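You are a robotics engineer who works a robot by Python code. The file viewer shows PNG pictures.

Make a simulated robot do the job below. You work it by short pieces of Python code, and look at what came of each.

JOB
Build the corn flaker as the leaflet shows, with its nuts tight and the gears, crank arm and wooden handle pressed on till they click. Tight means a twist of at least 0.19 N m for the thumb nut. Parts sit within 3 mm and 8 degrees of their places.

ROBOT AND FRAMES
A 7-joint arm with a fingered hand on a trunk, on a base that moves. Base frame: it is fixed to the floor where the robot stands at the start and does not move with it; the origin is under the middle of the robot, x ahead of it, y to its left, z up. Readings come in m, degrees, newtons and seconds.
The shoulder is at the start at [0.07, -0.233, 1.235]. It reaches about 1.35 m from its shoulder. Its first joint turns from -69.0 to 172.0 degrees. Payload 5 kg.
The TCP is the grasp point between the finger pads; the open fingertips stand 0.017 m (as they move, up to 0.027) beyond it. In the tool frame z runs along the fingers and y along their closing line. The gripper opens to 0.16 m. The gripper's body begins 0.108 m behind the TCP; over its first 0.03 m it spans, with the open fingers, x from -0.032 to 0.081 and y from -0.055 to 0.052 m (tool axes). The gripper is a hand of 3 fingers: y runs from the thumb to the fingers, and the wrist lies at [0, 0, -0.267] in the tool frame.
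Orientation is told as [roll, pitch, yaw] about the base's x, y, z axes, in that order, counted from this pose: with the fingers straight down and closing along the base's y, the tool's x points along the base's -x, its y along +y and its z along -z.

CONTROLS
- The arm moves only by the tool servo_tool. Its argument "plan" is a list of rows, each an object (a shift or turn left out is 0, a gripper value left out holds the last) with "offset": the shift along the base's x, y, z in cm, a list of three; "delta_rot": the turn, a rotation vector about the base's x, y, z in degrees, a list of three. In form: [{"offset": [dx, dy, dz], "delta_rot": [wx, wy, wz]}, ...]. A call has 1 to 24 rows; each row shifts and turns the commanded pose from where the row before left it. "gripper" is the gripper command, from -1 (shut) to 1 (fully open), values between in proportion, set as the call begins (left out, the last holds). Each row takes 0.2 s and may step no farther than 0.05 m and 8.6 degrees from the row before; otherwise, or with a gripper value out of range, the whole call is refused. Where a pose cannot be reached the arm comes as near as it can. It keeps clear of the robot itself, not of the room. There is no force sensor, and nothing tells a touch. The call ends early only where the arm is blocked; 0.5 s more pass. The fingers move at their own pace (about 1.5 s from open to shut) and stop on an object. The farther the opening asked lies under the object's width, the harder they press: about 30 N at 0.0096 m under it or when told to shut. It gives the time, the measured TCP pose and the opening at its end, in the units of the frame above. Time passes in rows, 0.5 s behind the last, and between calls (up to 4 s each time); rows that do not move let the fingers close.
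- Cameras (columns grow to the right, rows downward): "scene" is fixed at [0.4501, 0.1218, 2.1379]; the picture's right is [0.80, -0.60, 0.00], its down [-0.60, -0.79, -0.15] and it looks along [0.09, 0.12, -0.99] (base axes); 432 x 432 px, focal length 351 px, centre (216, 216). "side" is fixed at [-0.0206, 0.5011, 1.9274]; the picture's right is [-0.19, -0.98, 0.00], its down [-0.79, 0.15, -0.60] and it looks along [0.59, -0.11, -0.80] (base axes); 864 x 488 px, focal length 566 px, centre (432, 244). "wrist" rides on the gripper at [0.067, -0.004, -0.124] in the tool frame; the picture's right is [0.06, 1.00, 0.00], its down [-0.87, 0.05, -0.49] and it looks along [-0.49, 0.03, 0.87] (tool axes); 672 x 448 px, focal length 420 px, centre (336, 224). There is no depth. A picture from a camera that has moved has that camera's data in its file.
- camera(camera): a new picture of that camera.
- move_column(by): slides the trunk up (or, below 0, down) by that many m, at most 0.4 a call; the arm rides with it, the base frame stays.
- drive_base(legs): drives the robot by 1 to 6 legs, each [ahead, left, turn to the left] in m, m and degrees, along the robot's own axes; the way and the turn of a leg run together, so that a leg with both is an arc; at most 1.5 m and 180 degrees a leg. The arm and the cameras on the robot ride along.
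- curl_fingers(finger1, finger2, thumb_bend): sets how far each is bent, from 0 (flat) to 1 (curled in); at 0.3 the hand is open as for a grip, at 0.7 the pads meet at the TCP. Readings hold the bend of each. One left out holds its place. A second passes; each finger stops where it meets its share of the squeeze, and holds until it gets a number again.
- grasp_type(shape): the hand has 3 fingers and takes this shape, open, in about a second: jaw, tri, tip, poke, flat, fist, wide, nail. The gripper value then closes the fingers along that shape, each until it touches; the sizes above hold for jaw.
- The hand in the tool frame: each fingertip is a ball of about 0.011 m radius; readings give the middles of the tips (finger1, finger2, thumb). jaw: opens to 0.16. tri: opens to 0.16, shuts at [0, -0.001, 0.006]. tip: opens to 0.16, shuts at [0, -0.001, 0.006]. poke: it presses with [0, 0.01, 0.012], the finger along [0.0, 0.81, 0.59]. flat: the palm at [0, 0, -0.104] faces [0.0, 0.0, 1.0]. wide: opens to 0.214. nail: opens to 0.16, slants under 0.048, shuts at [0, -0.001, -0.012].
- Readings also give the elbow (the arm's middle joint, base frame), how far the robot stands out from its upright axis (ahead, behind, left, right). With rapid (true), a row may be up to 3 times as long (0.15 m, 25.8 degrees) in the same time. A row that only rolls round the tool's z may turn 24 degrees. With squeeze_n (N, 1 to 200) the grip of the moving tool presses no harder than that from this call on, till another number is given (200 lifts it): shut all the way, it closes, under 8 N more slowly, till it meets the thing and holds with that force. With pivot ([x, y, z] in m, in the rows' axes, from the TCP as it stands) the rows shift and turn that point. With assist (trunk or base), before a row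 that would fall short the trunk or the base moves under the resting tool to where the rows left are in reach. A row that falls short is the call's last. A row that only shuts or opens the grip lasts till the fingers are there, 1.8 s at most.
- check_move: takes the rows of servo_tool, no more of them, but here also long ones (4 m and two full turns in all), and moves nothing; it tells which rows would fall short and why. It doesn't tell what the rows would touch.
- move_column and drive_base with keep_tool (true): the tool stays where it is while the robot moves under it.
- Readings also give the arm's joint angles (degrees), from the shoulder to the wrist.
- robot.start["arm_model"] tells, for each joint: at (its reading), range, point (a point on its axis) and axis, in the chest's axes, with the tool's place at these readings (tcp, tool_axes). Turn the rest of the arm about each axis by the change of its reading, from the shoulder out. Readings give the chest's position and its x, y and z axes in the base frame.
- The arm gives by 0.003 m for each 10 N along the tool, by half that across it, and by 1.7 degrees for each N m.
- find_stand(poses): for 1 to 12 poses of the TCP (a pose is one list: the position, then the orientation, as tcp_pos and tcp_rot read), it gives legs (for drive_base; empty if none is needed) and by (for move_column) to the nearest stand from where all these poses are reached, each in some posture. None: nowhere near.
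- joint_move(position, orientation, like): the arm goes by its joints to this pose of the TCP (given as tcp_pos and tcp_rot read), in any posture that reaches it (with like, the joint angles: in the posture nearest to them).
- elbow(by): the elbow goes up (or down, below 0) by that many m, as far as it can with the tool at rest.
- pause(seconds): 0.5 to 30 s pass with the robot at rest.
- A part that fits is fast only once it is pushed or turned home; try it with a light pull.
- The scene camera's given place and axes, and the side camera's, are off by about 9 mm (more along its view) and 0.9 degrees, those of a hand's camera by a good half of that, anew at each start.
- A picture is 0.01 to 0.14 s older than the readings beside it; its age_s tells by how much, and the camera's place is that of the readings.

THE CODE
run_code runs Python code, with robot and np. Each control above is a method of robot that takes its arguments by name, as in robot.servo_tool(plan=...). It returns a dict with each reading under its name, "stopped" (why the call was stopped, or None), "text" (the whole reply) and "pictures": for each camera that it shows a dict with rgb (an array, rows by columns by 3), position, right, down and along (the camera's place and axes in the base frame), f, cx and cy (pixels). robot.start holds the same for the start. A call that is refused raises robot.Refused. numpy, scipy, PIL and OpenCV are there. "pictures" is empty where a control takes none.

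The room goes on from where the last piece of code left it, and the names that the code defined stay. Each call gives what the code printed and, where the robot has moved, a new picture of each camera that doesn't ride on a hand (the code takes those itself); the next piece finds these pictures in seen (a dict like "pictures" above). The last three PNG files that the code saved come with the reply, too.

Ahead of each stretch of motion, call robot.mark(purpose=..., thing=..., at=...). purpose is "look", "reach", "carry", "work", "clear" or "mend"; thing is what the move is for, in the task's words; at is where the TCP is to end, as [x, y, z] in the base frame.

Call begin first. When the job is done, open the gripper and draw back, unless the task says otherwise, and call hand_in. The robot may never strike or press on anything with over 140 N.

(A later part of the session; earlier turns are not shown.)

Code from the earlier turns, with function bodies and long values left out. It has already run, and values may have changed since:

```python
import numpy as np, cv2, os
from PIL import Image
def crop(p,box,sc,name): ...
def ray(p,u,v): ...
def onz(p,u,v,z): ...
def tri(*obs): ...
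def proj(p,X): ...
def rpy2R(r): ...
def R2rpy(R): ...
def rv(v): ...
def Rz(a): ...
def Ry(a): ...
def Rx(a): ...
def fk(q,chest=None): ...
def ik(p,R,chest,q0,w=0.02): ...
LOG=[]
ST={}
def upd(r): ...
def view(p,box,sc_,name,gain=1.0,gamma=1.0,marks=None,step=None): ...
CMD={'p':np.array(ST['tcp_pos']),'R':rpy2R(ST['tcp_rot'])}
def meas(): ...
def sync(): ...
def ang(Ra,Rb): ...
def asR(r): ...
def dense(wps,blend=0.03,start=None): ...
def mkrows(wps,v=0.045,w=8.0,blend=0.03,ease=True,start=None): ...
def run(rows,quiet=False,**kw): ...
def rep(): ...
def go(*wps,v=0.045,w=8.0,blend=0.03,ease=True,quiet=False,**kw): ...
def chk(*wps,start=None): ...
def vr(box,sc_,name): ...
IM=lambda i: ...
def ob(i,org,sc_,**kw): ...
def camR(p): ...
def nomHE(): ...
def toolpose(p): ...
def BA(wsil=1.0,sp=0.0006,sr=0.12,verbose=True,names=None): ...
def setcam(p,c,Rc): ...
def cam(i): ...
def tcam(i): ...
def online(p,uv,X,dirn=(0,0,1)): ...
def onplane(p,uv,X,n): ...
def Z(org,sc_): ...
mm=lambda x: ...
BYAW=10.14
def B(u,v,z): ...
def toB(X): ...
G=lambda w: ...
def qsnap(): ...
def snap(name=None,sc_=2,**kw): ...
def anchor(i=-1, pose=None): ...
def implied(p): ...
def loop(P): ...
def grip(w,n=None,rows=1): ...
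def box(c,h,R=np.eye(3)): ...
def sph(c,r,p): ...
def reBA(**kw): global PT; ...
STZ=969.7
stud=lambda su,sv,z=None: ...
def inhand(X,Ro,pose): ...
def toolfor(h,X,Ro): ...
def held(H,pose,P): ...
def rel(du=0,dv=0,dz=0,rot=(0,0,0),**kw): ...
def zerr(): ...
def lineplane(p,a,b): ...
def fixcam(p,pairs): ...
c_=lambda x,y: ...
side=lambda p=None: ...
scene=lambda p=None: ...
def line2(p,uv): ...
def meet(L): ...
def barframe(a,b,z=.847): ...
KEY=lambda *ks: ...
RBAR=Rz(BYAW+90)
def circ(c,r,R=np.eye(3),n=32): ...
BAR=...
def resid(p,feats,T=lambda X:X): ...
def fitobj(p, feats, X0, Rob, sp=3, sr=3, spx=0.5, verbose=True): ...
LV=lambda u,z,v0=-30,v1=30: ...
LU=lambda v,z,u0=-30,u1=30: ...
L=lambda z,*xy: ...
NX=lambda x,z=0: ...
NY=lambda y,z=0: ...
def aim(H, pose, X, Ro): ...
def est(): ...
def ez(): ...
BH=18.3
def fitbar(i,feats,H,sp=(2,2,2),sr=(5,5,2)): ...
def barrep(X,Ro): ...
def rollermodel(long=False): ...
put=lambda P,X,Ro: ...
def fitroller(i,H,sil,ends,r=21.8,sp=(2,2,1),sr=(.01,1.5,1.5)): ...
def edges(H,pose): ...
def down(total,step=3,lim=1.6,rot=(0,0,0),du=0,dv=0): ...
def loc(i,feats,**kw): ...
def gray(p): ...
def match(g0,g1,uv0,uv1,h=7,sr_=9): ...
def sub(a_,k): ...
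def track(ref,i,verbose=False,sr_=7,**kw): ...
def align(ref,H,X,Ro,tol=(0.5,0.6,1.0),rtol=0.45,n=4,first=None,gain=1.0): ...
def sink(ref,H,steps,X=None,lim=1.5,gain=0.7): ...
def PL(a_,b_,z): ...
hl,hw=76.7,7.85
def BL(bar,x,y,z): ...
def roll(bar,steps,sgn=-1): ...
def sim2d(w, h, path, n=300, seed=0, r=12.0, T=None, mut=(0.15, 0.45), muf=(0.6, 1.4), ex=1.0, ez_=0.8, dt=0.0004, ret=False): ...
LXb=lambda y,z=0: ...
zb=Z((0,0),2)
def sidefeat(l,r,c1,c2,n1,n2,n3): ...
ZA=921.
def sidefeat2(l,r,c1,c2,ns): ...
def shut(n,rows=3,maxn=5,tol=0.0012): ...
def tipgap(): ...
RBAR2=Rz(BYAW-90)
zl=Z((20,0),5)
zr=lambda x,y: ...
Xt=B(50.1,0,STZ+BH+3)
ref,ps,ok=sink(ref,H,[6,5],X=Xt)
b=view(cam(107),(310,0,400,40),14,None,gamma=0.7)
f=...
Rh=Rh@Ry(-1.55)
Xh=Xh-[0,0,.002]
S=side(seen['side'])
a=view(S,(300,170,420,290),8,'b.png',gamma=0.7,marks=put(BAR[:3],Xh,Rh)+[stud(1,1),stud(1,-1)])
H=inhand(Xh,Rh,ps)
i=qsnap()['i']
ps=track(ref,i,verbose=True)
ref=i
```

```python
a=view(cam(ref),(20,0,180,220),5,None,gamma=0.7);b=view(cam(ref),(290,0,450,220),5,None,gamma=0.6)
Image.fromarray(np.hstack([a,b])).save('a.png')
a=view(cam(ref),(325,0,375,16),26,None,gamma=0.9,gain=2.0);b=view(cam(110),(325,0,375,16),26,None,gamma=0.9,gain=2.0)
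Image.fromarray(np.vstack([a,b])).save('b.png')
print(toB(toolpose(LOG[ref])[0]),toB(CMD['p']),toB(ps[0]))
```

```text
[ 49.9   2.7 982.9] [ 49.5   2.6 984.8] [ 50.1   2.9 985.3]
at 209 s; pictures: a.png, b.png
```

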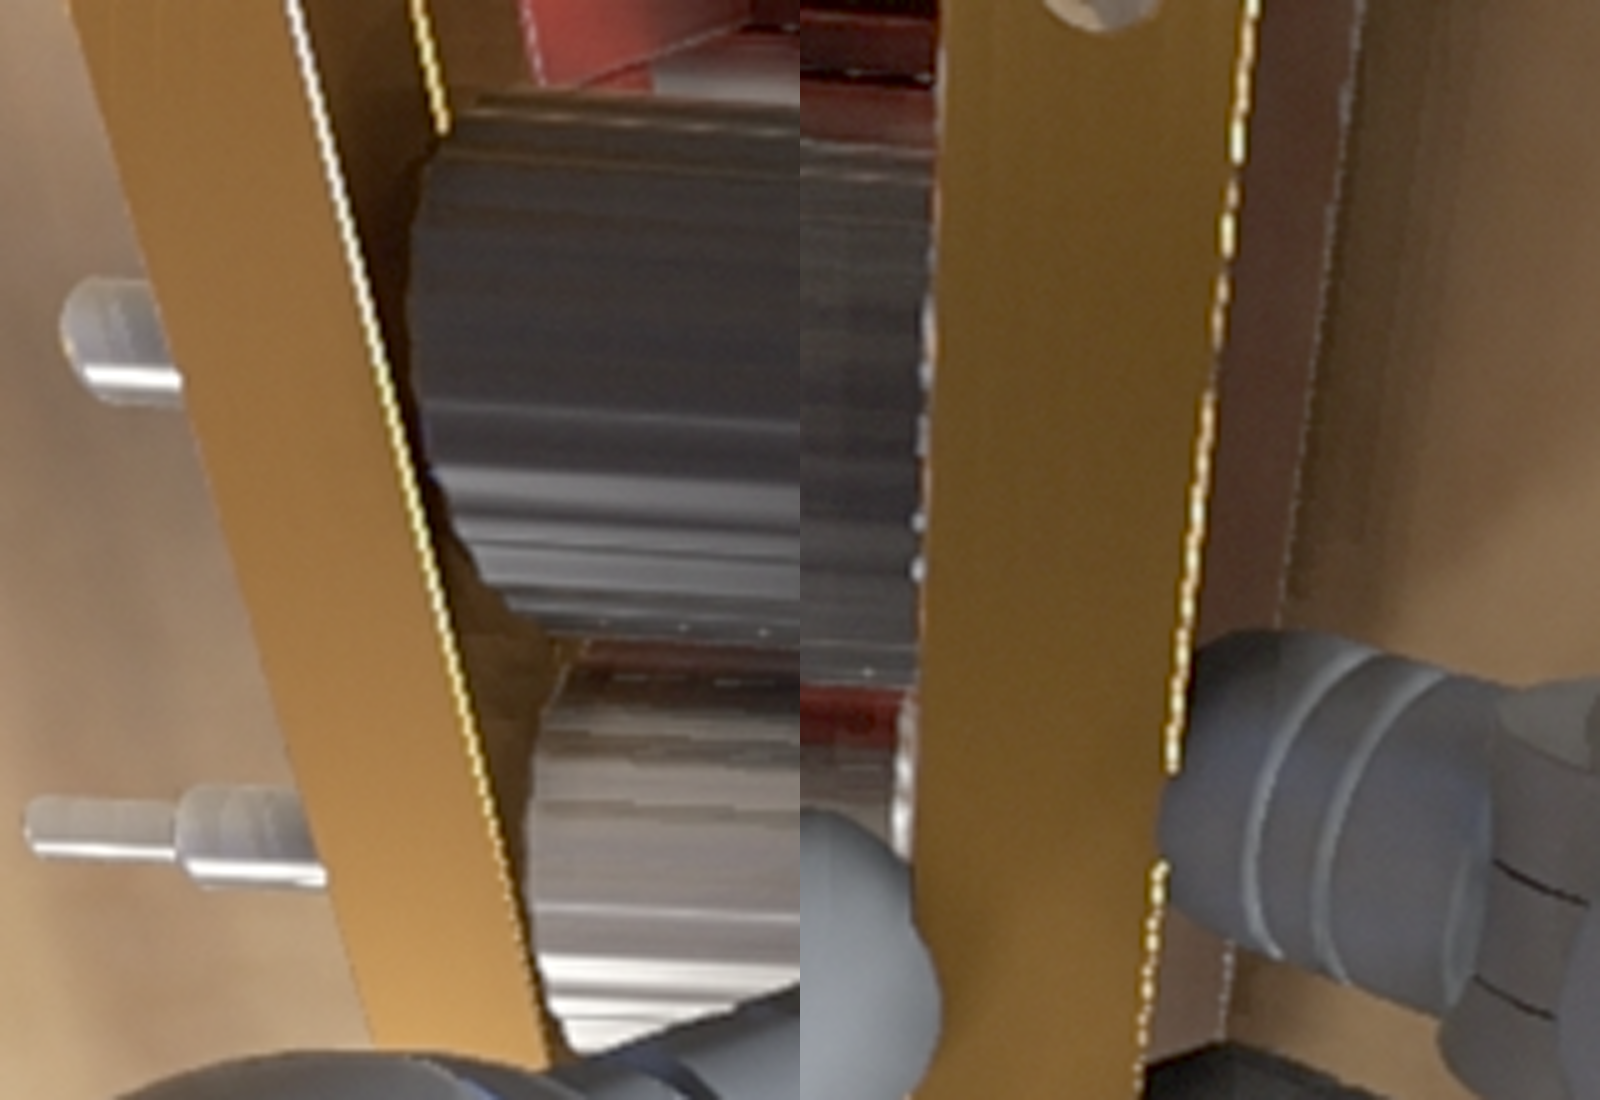

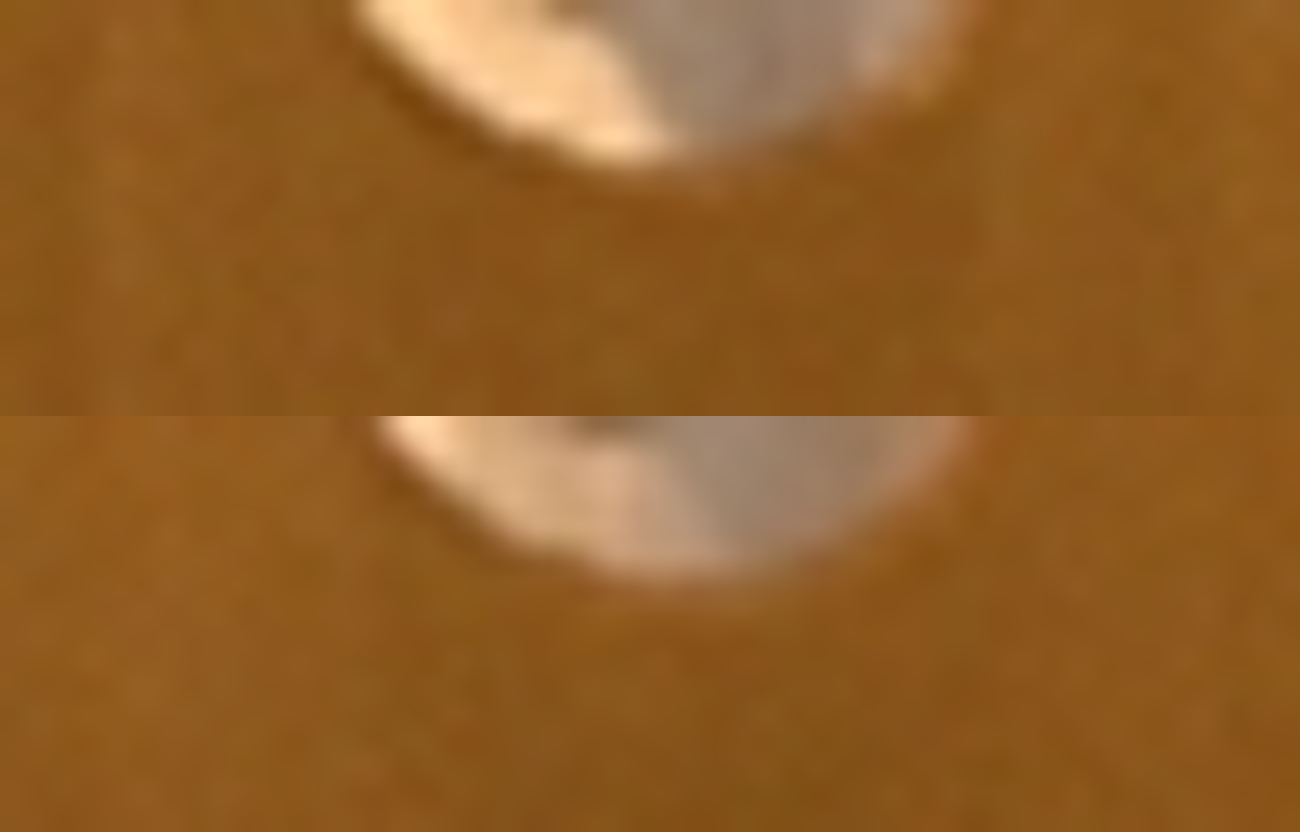

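```python
F=[(LV(-57.95,939.1),[zl(70,5),zl(152,280),zl(245,600),zl(373,1035)]),(LV(-42.6,939.1),[zl(293,10),zl(365,330),zl(450,660),zl(540,1030)]),(LU(23,ZA),zl(125,340.5)),(LU(-23,ZA),[zl(100,828),zl(260,835)]),(LV(85,840.4),[zr(1362,10),zr(1325,280),zr(1283,590)])]
ps=loc(ref,F)
barrep(ps[0]+ps[1]@H[0],ps[1]@H[1])
d,w=aim(H,ps,B(50.1,0,985),RBAR2);print(d,w)
robot.mark(purpose='carry',thing='upper bar (rear)',at=B(50.1,0,954).tolist())
rel(d[0]*0.7,d[1]*0.7,-6,v=0.004,ease=False)
i=snap('w.png',2)
pt,Rt=toolpose(LOG[i]);view(cam(i),(0,0,672,448),2,'w.png',marks=put(BAR[:3],pt+Rt@H[0],Rt@H[1]));
```

```text
loc 111 corr [-0.31 -0.12  1.54  0.04 -0.    0.05] res [ 0.1  0.3 -0.  -0.1  0.3 -0.8  0.1  0.1 -0.1  0.3 -0.2 -0.  -0.1 -0.1]
holes top [[50.6, 65.4, 985.5], [50.6, -63.4, 986.1]] bottom [[50.3, 65.3, 967.2], [50.3, -63.5, 967.8]] rot [  1.16   0.42 179.99]
[-0.4522 -0.9606 -0.8094] [ 0.2693 -0.7361  0.0101]
t 209.8 tcp [0.8197 0.5199 0.9758] [0.2, -4.1, -79.8] err mm [-0.3 -1.7 -3. ] deg [0.15 0.13 0.19] w 0.0128 q [113.7, -3.3, -116.2, 76.7, -72.7, 27.2, 158.0]
snap 112 pose [819.5 520.3 976.5] [  0.28  -4.14 -79.87] vs cmd [-0.6 -1.3 -2.3] [0.12 0.04 0.13]
at 210 s; pictures: scene, side, w.png
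```

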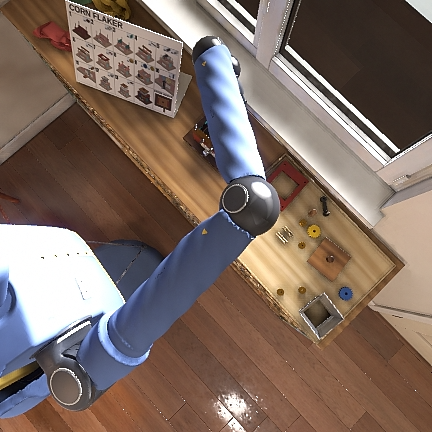

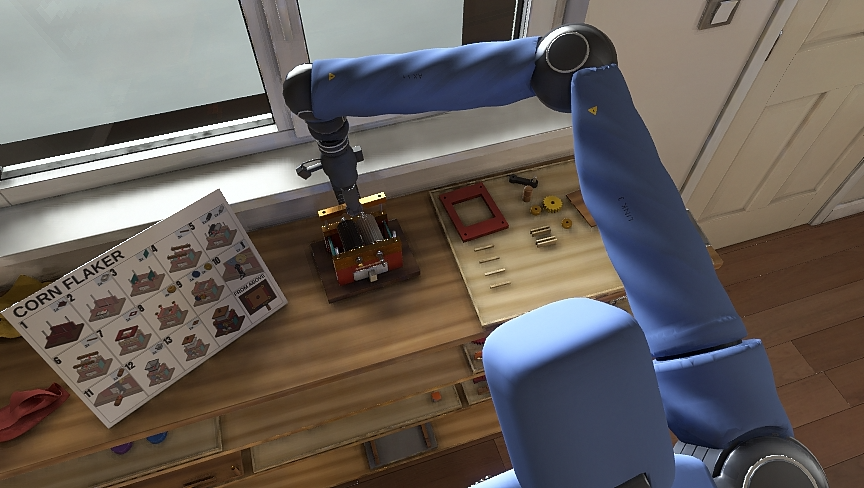

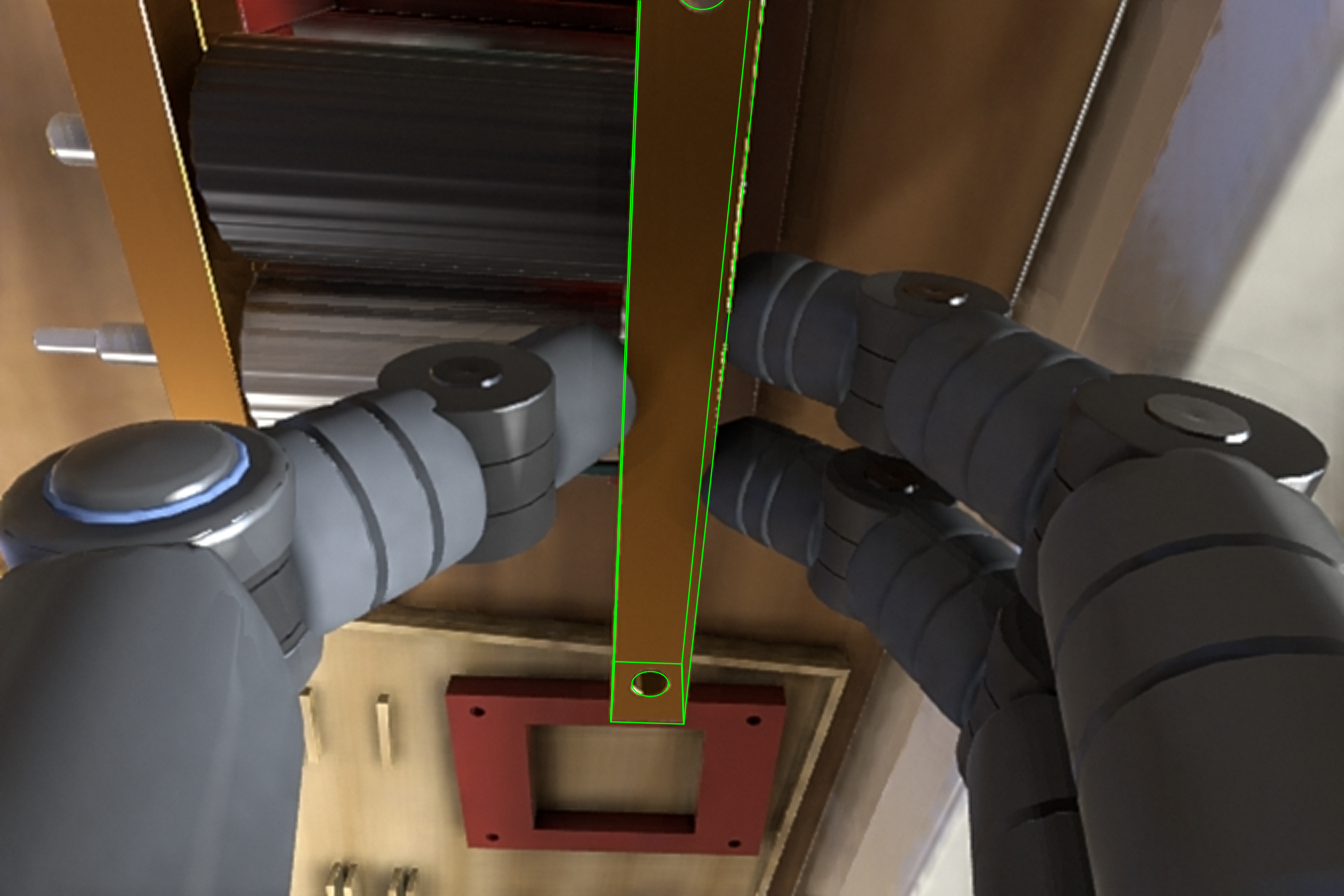

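```python
rel(0.2,0.3,-11,v=0.008,ease=False)
if ST['tcp_pos'][2]-CMD['p'][2]<0.0:
    rel(0,0,-10.5,v=0.006,ease=False)
robot.mark(purpose='clear',thing='upper bar (rear)',at=CMD['p'].tolist())
run([{'offset':[0,0,0]}]*2,gripper=G(0.026),squeeze_n=200)
i=snap('w.png',2,marks=put(BAR[:3],B(50.1,0,939.1),RBAR))
```

```text
t 210.6 tcp [0.8191 0.5196 0.9655] [0.4, -4.0, -79.8] err mm [-1.1 -2.3 -2.3] deg [ 0.28 -0.05  0.21] w 0.0128 q [113.6, -3.4, -117.0, 76.7, -71.7, 27.3, 158.4]
t 211.3 tcp [0.8206 0.5206 0.9573] [0.4, -3.9, -79.9] err mm [ 0.4 -1.3  0. ] deg [ 0.38 -0.03  0.11] w 0.0129 q [112.9, -3.4, -117.0, 76.8, -71.5, 26.6, 158.6]
t 212.6 tcp [0.8191 0.5199 0.9546] [0.3, -4.2, -79.9] err mm [-1.1 -2.  -2.7] deg [0.07 0.01 0.1 ] w 0.0253 q [112.8, -3.4, -117.1, 76.9, -71.5, 26.4, 158.6]
snap 113 pose [819.4 520.5 955. ] [  0.29  -4.2  -79.9 ] vs cmd [-0.8 -1.4 -2.3] [0.06 0.03 0.1 ]
at 213 s; pictures: scene, side, w.png
```

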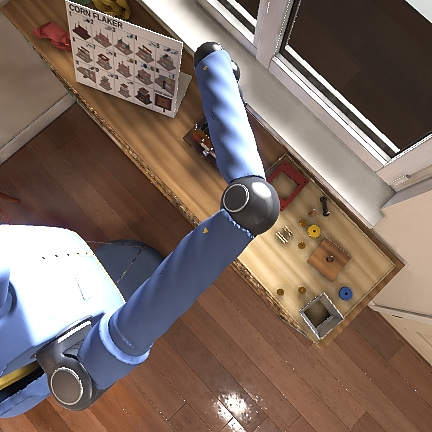

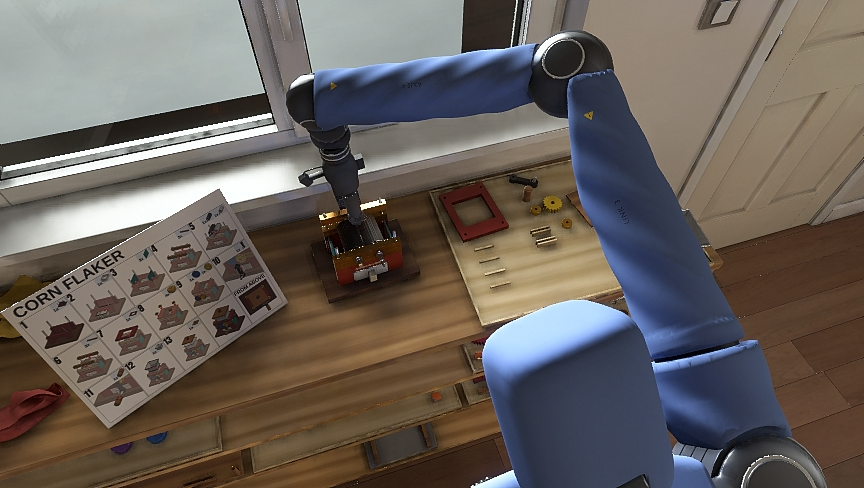

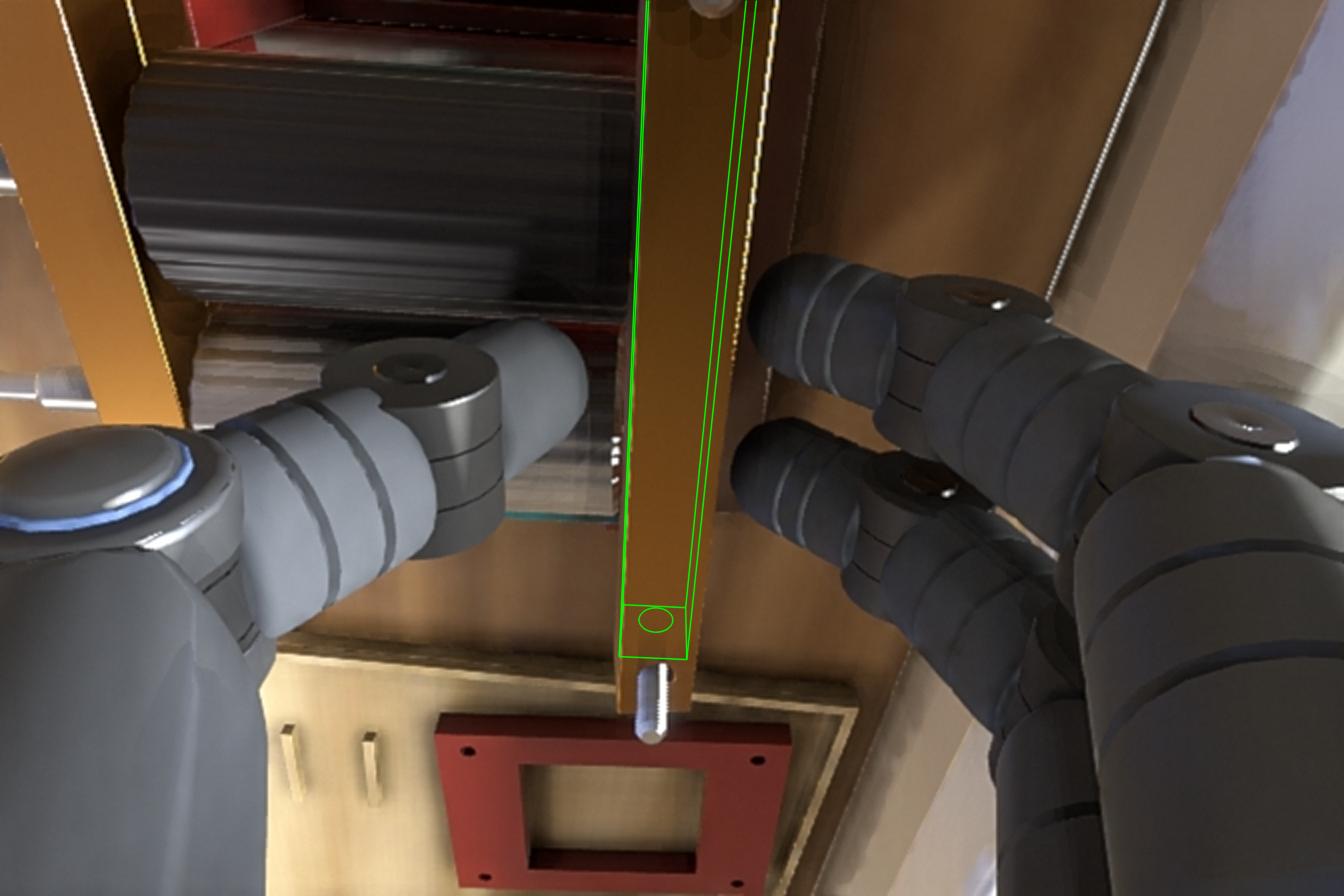

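```python
f=[(LXb(-hw),[zb(643,5),zb(635,200),zb(627,400),zb(619,620)]),(LXb(hw),[zb(779,5),zb(755,200),zb(729,400),zb(701,620)]),((hl,-hw,0),zb(617,711)),((hl,hw,0),zb(691,713)),((64.4,0,0),zb(656,675)),((-60.6,0,0),zb(714,18))]
Xh,Rh=fitobj(cam(113),f,B(50.1,0,956),RBAR2,sp=(1.5,1.5,8),sr=(3,5,1))
Rh=Rh@Ry(-1.55);Xh=Xh-[0,0,.002];barrep(Xh,Rh)
S=side(seen['side'])
a=view(S,(300,170,420,290),8,'b.png',gamma=0.7,marks=put(BAR[:3],Xh,Rh)+[stud(1,1),stud(1,-1)])
view(cam(113),(280,290,380,390),8,'a.png',gamma=0.8);
```

```text
fit corr [ 0.22  0.19  4.95 -0.83  4.93  0.08] res [-0.   0.4  0.7  0.6  0.4 -0.1  0.1 -0.1 -0.1 -0.3 -1.  -0.3 -0.1  0.9 -1.8 -0.2]
holes top [[50.2, 64.1, 962.7], [50.4, -64.5, 955.2]] bottom [[50.0, 65.1, 944.5], [50.1, -63.4, 936.9]] rot [  -1.3     5.3  -179.83]
at 213 s; pictures: b.png, a.png
```

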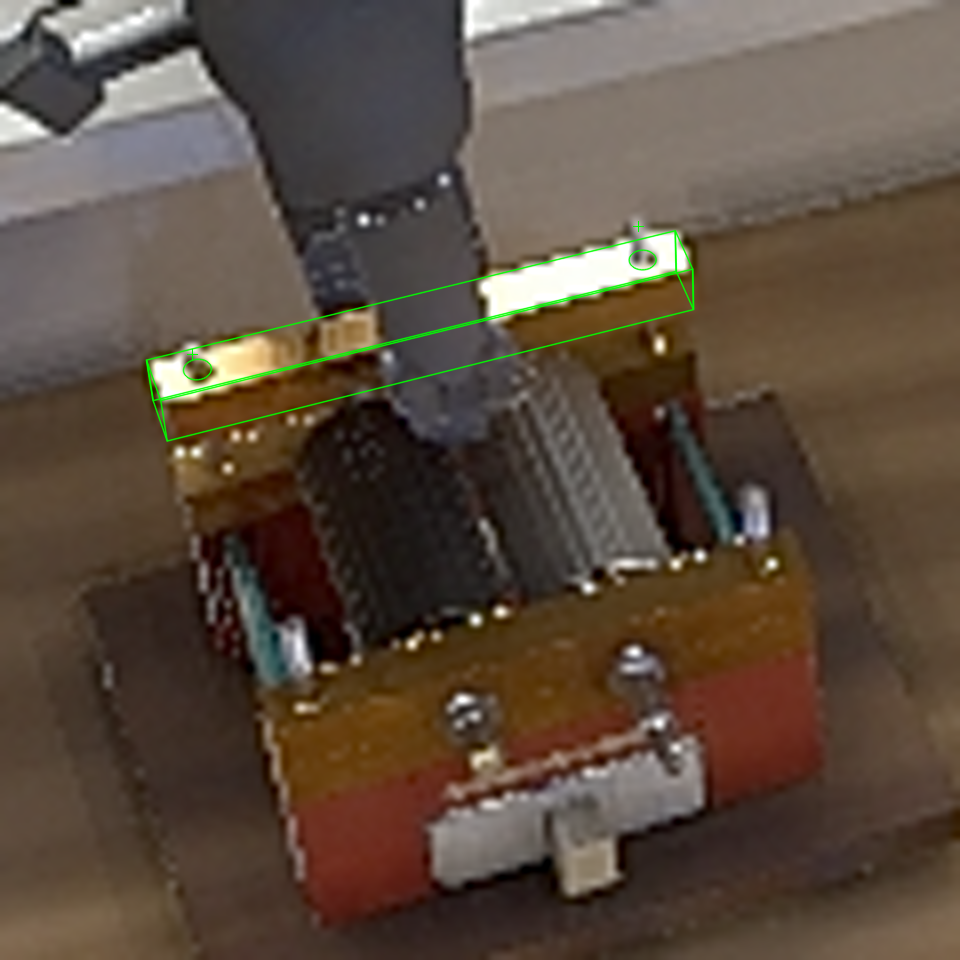

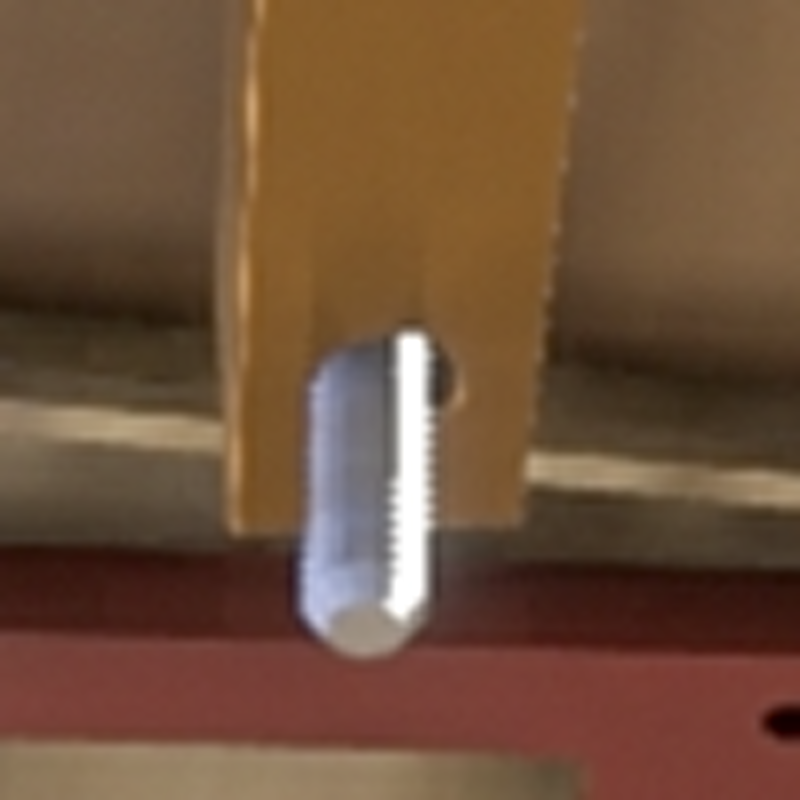

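```python
anchor(113)
robot.mark(purpose='mend',thing='upper bar (rear)',at=B(62,44,976).tolist())
Y2=BYAW-90
go((B(50,4,986),Y2),v=0.025,quiet=True,ease=False)
go((B(62.1,44,986),Y2),v=0.02,gripper=G(0.003))
print(mm(ST['fingertips']).tolist())
rel(0,0,-10,v=0.005,ease=False)
i=snap('w.png',2,marks=put(BAR[:3],B(50.1,0,939.1),RBAR))
```

```text
t 214.9 tcp [0.8273 0.5652 0.9847] [-0.1, 0.0, -79.9] err mm [ 1.9 -0.1 -1.3] deg [-0.02  0.1  -0.04] w 0.0002 q [113.1, -5.5, -114.9, 71.8, -71.2, 30.0, 157.2]
[[14.8, 8.9, 6.4], [-15.3, 7.8, 6.8], [1.4, -9.0, 4.7]]
t 216.0 tcp [0.8254 0.5667 0.9746] [-0.1, 0.0, -79.9] err mm [ 0.   1.4 -1.4] deg [-0.02  0.1  -0.04] w 0.0002 q [112.3, -5.4, -114.8, 72.1, -70.9, 29.1, 157.6]
snap 114 pose [824.9 566.9 974.9] [ -0.09   0.05 -79.89] vs cmd [-0.5  1.6 -1.1] [ 0.03  0.1  -0.03]
at 216 s; pictures: scene, side, w.png
```

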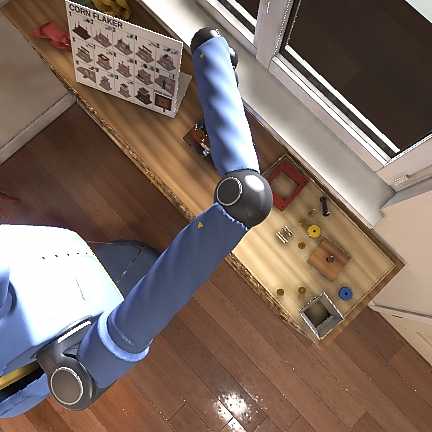

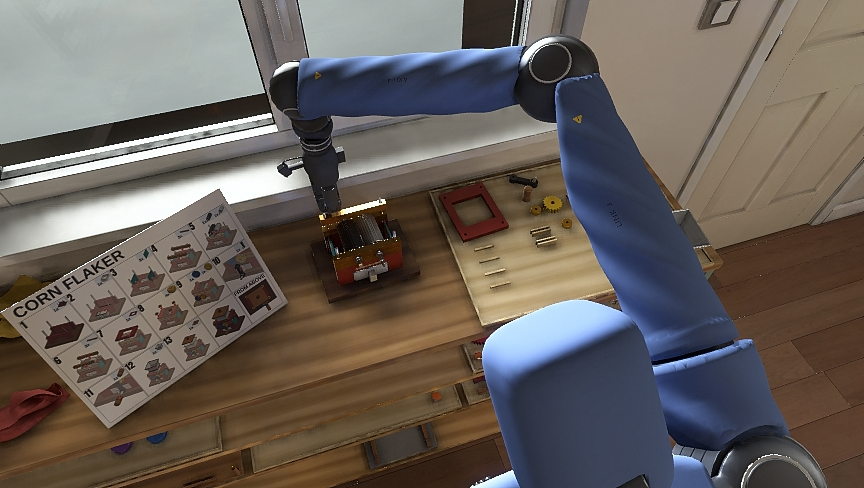

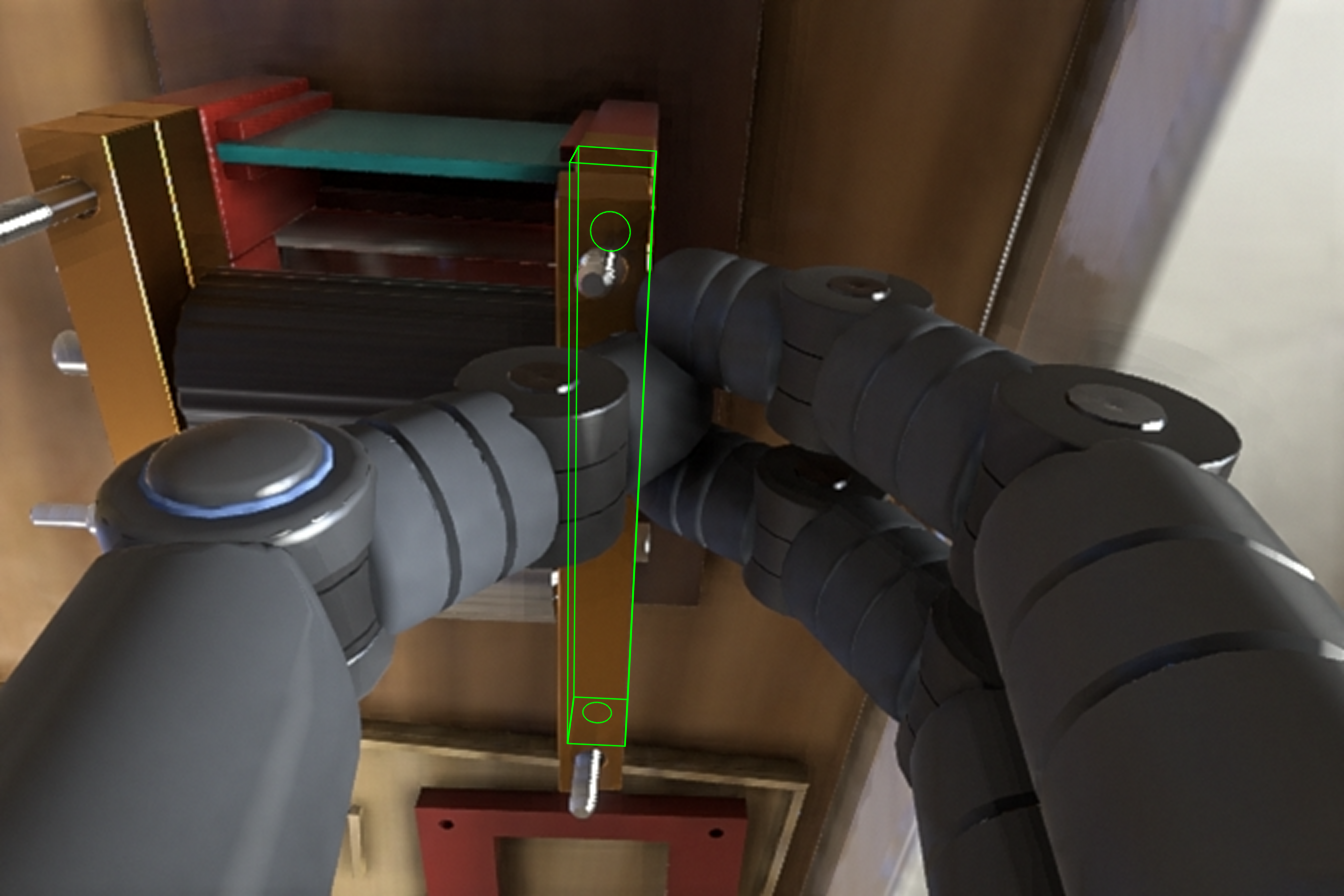

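```python
a=view(cam(114),(255,60,355,200),8,None,gamma=0.6);b=view(cam(114),(255,275,355,415),8,None,gamma=0.6)
Image.fromarray(np.hstack([a,b])).save('a.png')
view(cam(114),(0,40,140,280),5,'b.png',gamma=0.6);
view(cam(113),(270,0,400,280),4,'c.png',gamma=0.5);
```

```text
at 216 s; pictures: a.png, b.png, c.png
```

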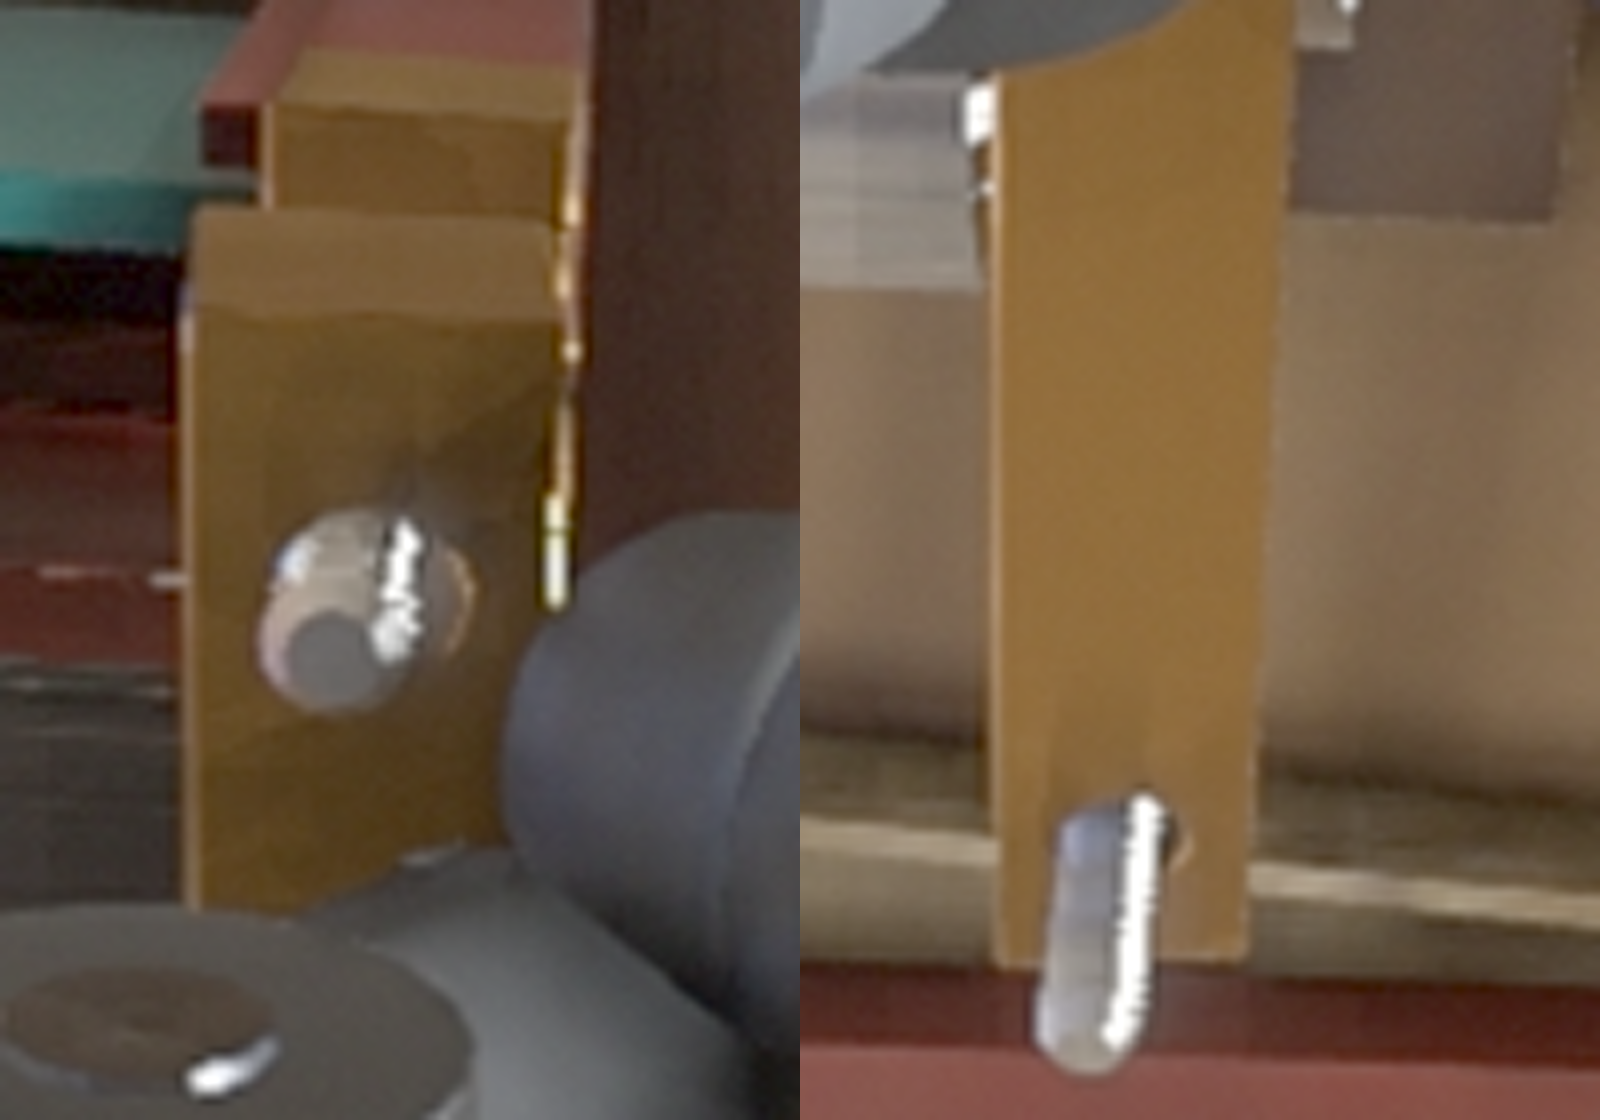

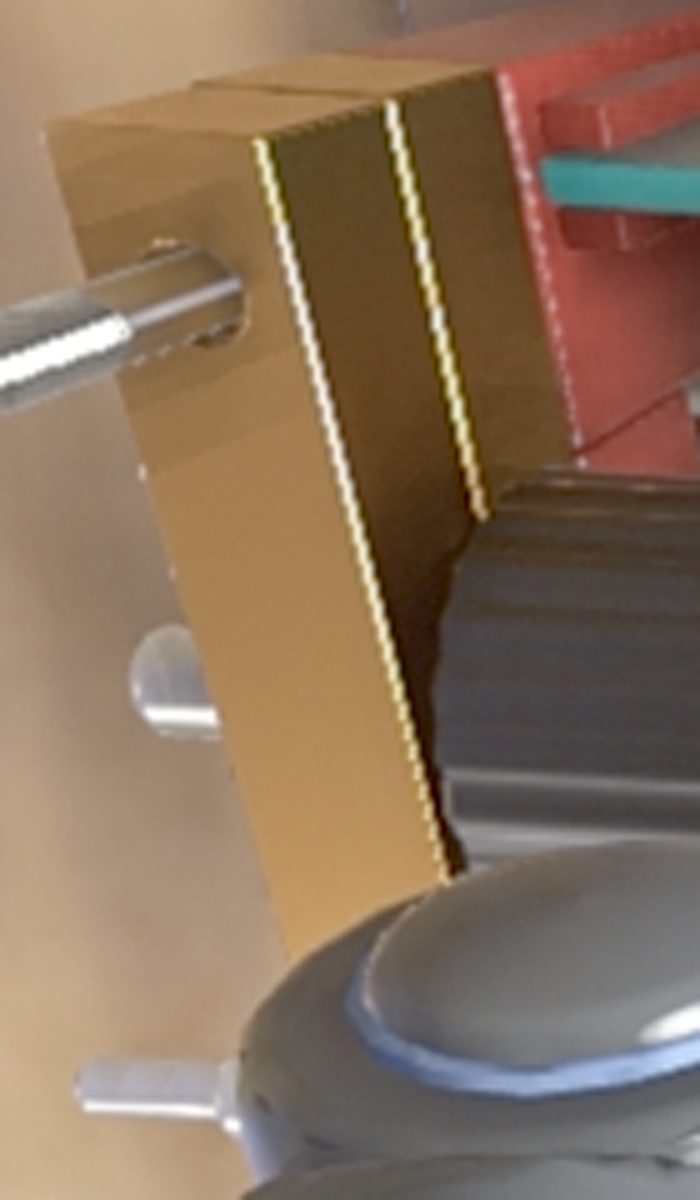

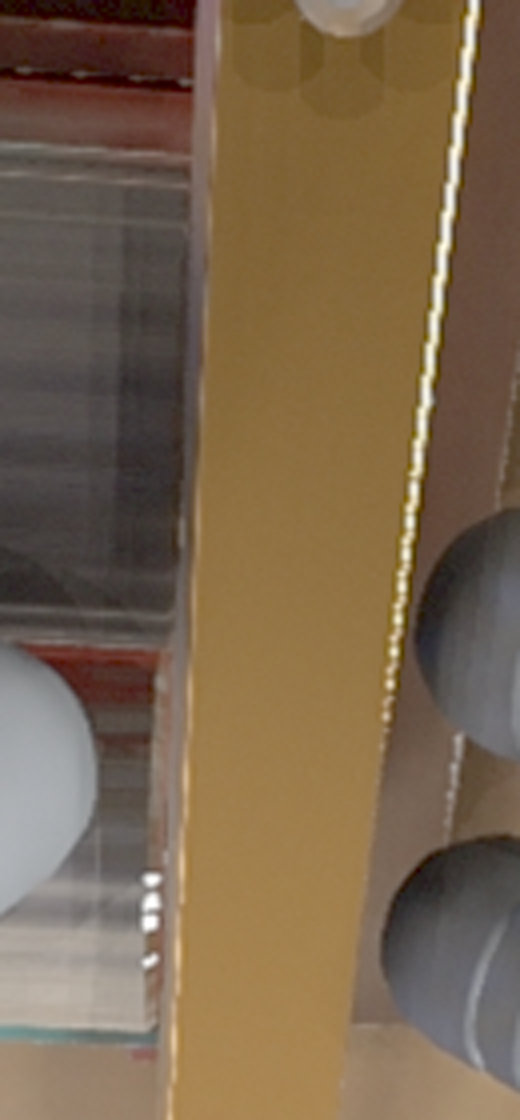

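```python
za1=Z((255,60),8);za2=lambda x,y:Z((255,275),8)(x-800,y);zb5=Z((0,40),5)
F=[(stud(1,1),za1(333,657)),(stud(1,-1),za2(1085,1042)),(B(-57.95,76.7,939.1),zb5(45,125)),(B(-42.4,76.7,939.1),zb5(260,140)),(LV(-42.6,939.1),[zb5(345,480),zb5(440,860)]),(LV(-57.95,939.1),[zb5(140,470),zb5(285,950)]),(LU(-23,ZA),zb5(150,1089))]
ps=loc(114,F)
f=[((-hl,-hw,0),za1(183,310)),((-hl,hw,0),za1(565,320)),((-hl,-hw,-BH),za1(195,207)),(LXb(-hw),[za1(185,880),za2(995,100),za2(995,600)]),(LXb(hw),[za1(565,550),za2(1295,100),za2(1265,600)]),((hl,-hw,0),za2(995,965)),((hl,hw,0),za2(1245,960))]
Xh,Rh=fitobj(cam(114),f,B(50.1,0,956),RBAR2,sp=(0.7,1.5,8),sr=(4,5,1));barrep(Xh,Rh)
print('front bottom edge',[toB(Xh+Rh@np.array([x,-hw,-BH])/1000).tolist() for x in(-28.6,-17,17,28.6)])
p=cam(114)
print('dark tip',toB(onz(p,*zb5(128,685),.921+.003)),'silver tip',toB(onz(p,*zb5(73,1085),.921+.002)))
p=cam(107);print('before: dark tip',toB(onz(p,*zl(143,355),.924)),'silver',toB(onz(p,*zl(82,828),.923)))
p=cam(89);print('89: dark rear',toB(onz(p,*Z((60,0),5)(186,830),.924)),'silver rear',toB(onz(p,*Z((60,0),5)(84,345),.924)))
```

```text
loc 114 corr [0.76 1.25 1.57 0.12 0.09 0.12] res [-0.1  0.6  0.5 -0.2 -0.4 -0.3 -0.1 -0.4  0.4  0.3 -1.2 -0.8 -0.7]
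fit corr [ 0.38  0.88  1.67 -5.32  2.58  0.1 ] res [ 0.1 -0.   0.3  0.7  0.1 -1.2  0.4 -0.   0.4 -1.1 -0.8 -0.3  0.7  0.4 -0.2 -0.1]
holes top [[51.0, 64.0, 960.6], [51.0, -64.7, 954.8]] bottom [[49.3, 64.8, 942.4], [49.3, -63.9, 936.6]] rot [  -8.35    4.05 -179.66]
front bottom edge [[41.5, 29.0, 941.5], [41.5, 17.4, 941.0], [41.5, -16.6, 939.4], [41.5, -28.2, 938.9]]
dark tip [-76.4  24.7 924. ] silver tip [-95.8 -21.1 923. ]
before: dark tip [-75.9  24.2 924. ] silver [-95.4 -22.4 923. ]
89: dark rear [ 64.   20.9 924. ] silver rear [ 62.9 -24.4 924. ]
at 216 s; pictures: none, as the robot has not moved
```

```python
anchor(114)
robot.mark(purpose='mend',thing='dark roller',at=B(-2,23,957).tolist())
go((B(60,43,987),Y2),(B(20,28,985),Y2),(B(4,22.5,974),Y2),(B(4,22.5,964),Y2),v=0.02,blend=0.008)
z0=ST['tcp_pos'][2]-CMD['p'][2]
rel(0,0,-7,v=0.004,ease=False)
print('lag',(ST['tcp_pos'][2]-CMD['p'][2]-z0)*1000)
rel(-6,0,0,v=0.002,ease=False)
i=snap('w.png',2,marks=put(BAR[:3],B(50.1,0,939.1),RBAR))
```

```text
t 218.2 tcp [0.772  0.5324 0.9628] [-0.1, 0.0, -79.9] err mm [ 0.  -1.5 -1.2] deg [-0.02  0.1  -0.04] w 0.0002 q [112.9, 0.4, -112.8, 85.1, -69.4, 24.5, 164.5]
t 218.9 tcp [0.7718 0.5327 0.9571] [-0.1, 0.0, -79.9] err mm [-0.2 -1.2  0.1] deg [-0.02  0.1  -0.04] w 0.0002 q [112.5, 0.4, -112.8, 85.0, -69.3, 24.1, 164.6]
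lag 1.2999999999999678
t 220.1 tcp [0.7658 0.5315 0.9596] [0.0, 0.0, -79.9] err mm [-0.3 -1.3  2.6] deg [ 0.    0.   -0.04] w 0.0002 q [112.5, 0.7, -112.4, 86.1, -69.4, 23.7, 165.2]
snap 115 pose [767.  531.7 959.7] [  0.01   0.03 -79.91] vs cmd [ 0.9 -1.2  2.7] [ 0.03 -0.01 -0.05]
at 220 s; pictures: scene, side, w.png
```

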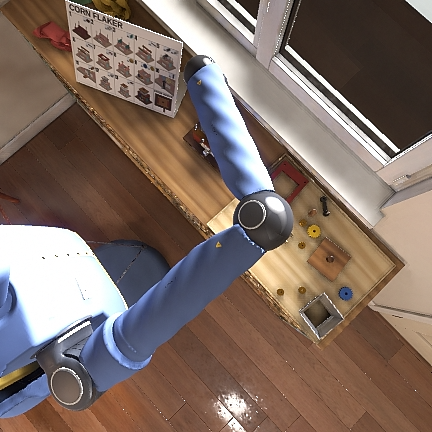

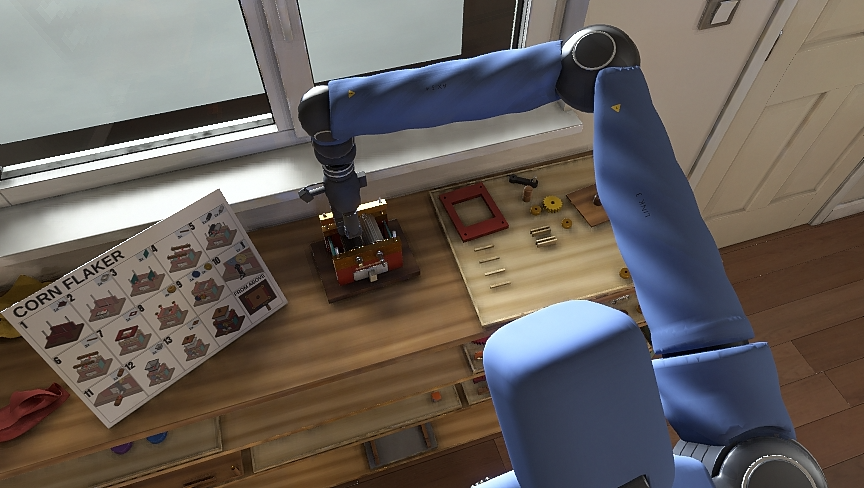

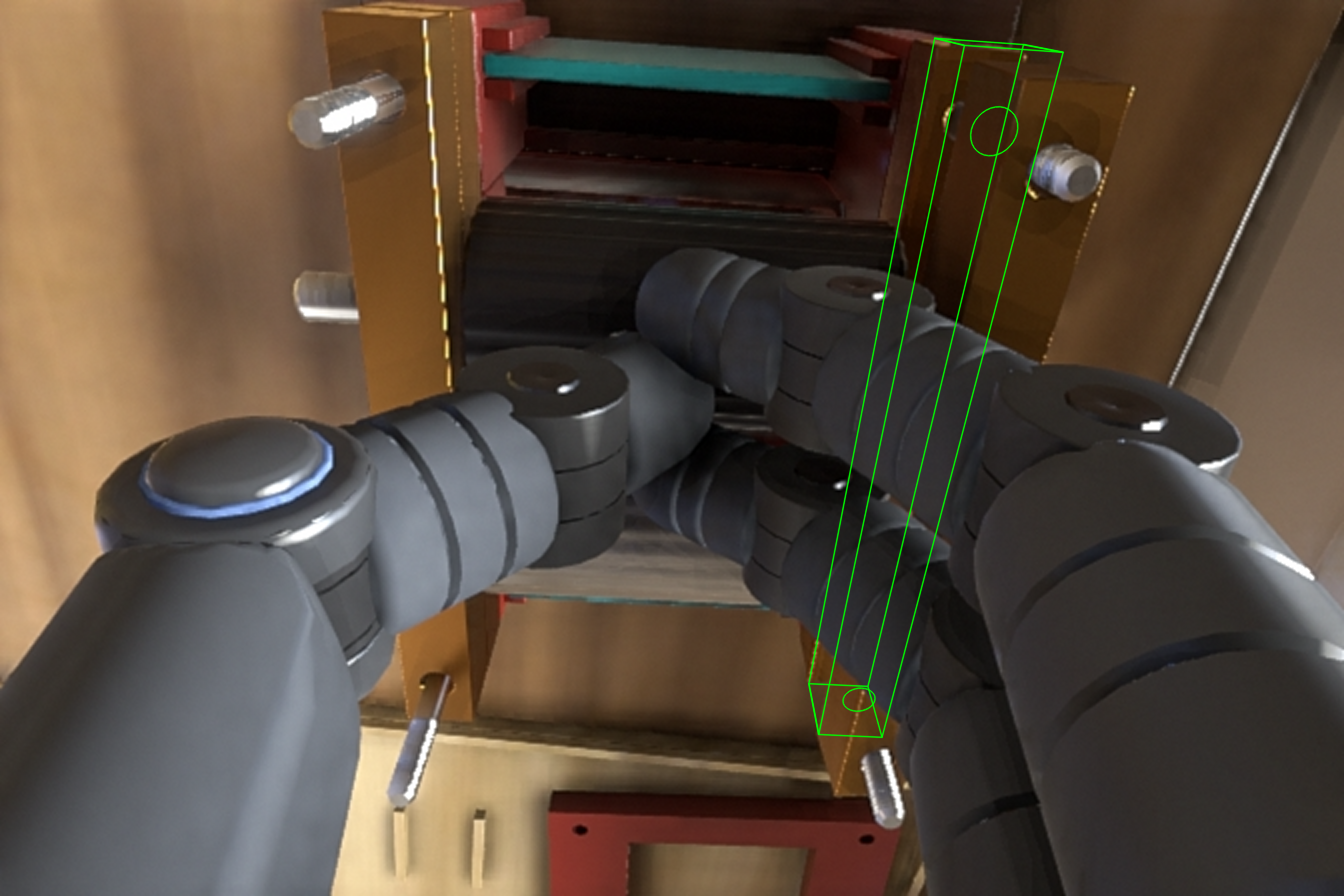

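```python
view(cam(115),(420,0,580,190),6,'a.png',gamma=0.5)
view(cam(115),(130,0,260,190),6,'b.png',gamma=0.6)
a=view(cam(115),(170,310,250,430),8,None,gamma=0.7);b=view(cam(115),(390,310,470,430),8,None,gamma=0.7)
Image.fromarray(np.hstack([a,b])).save('c.png')
```

```text
at 220 s; pictures: a.png, b.png, c.png
```

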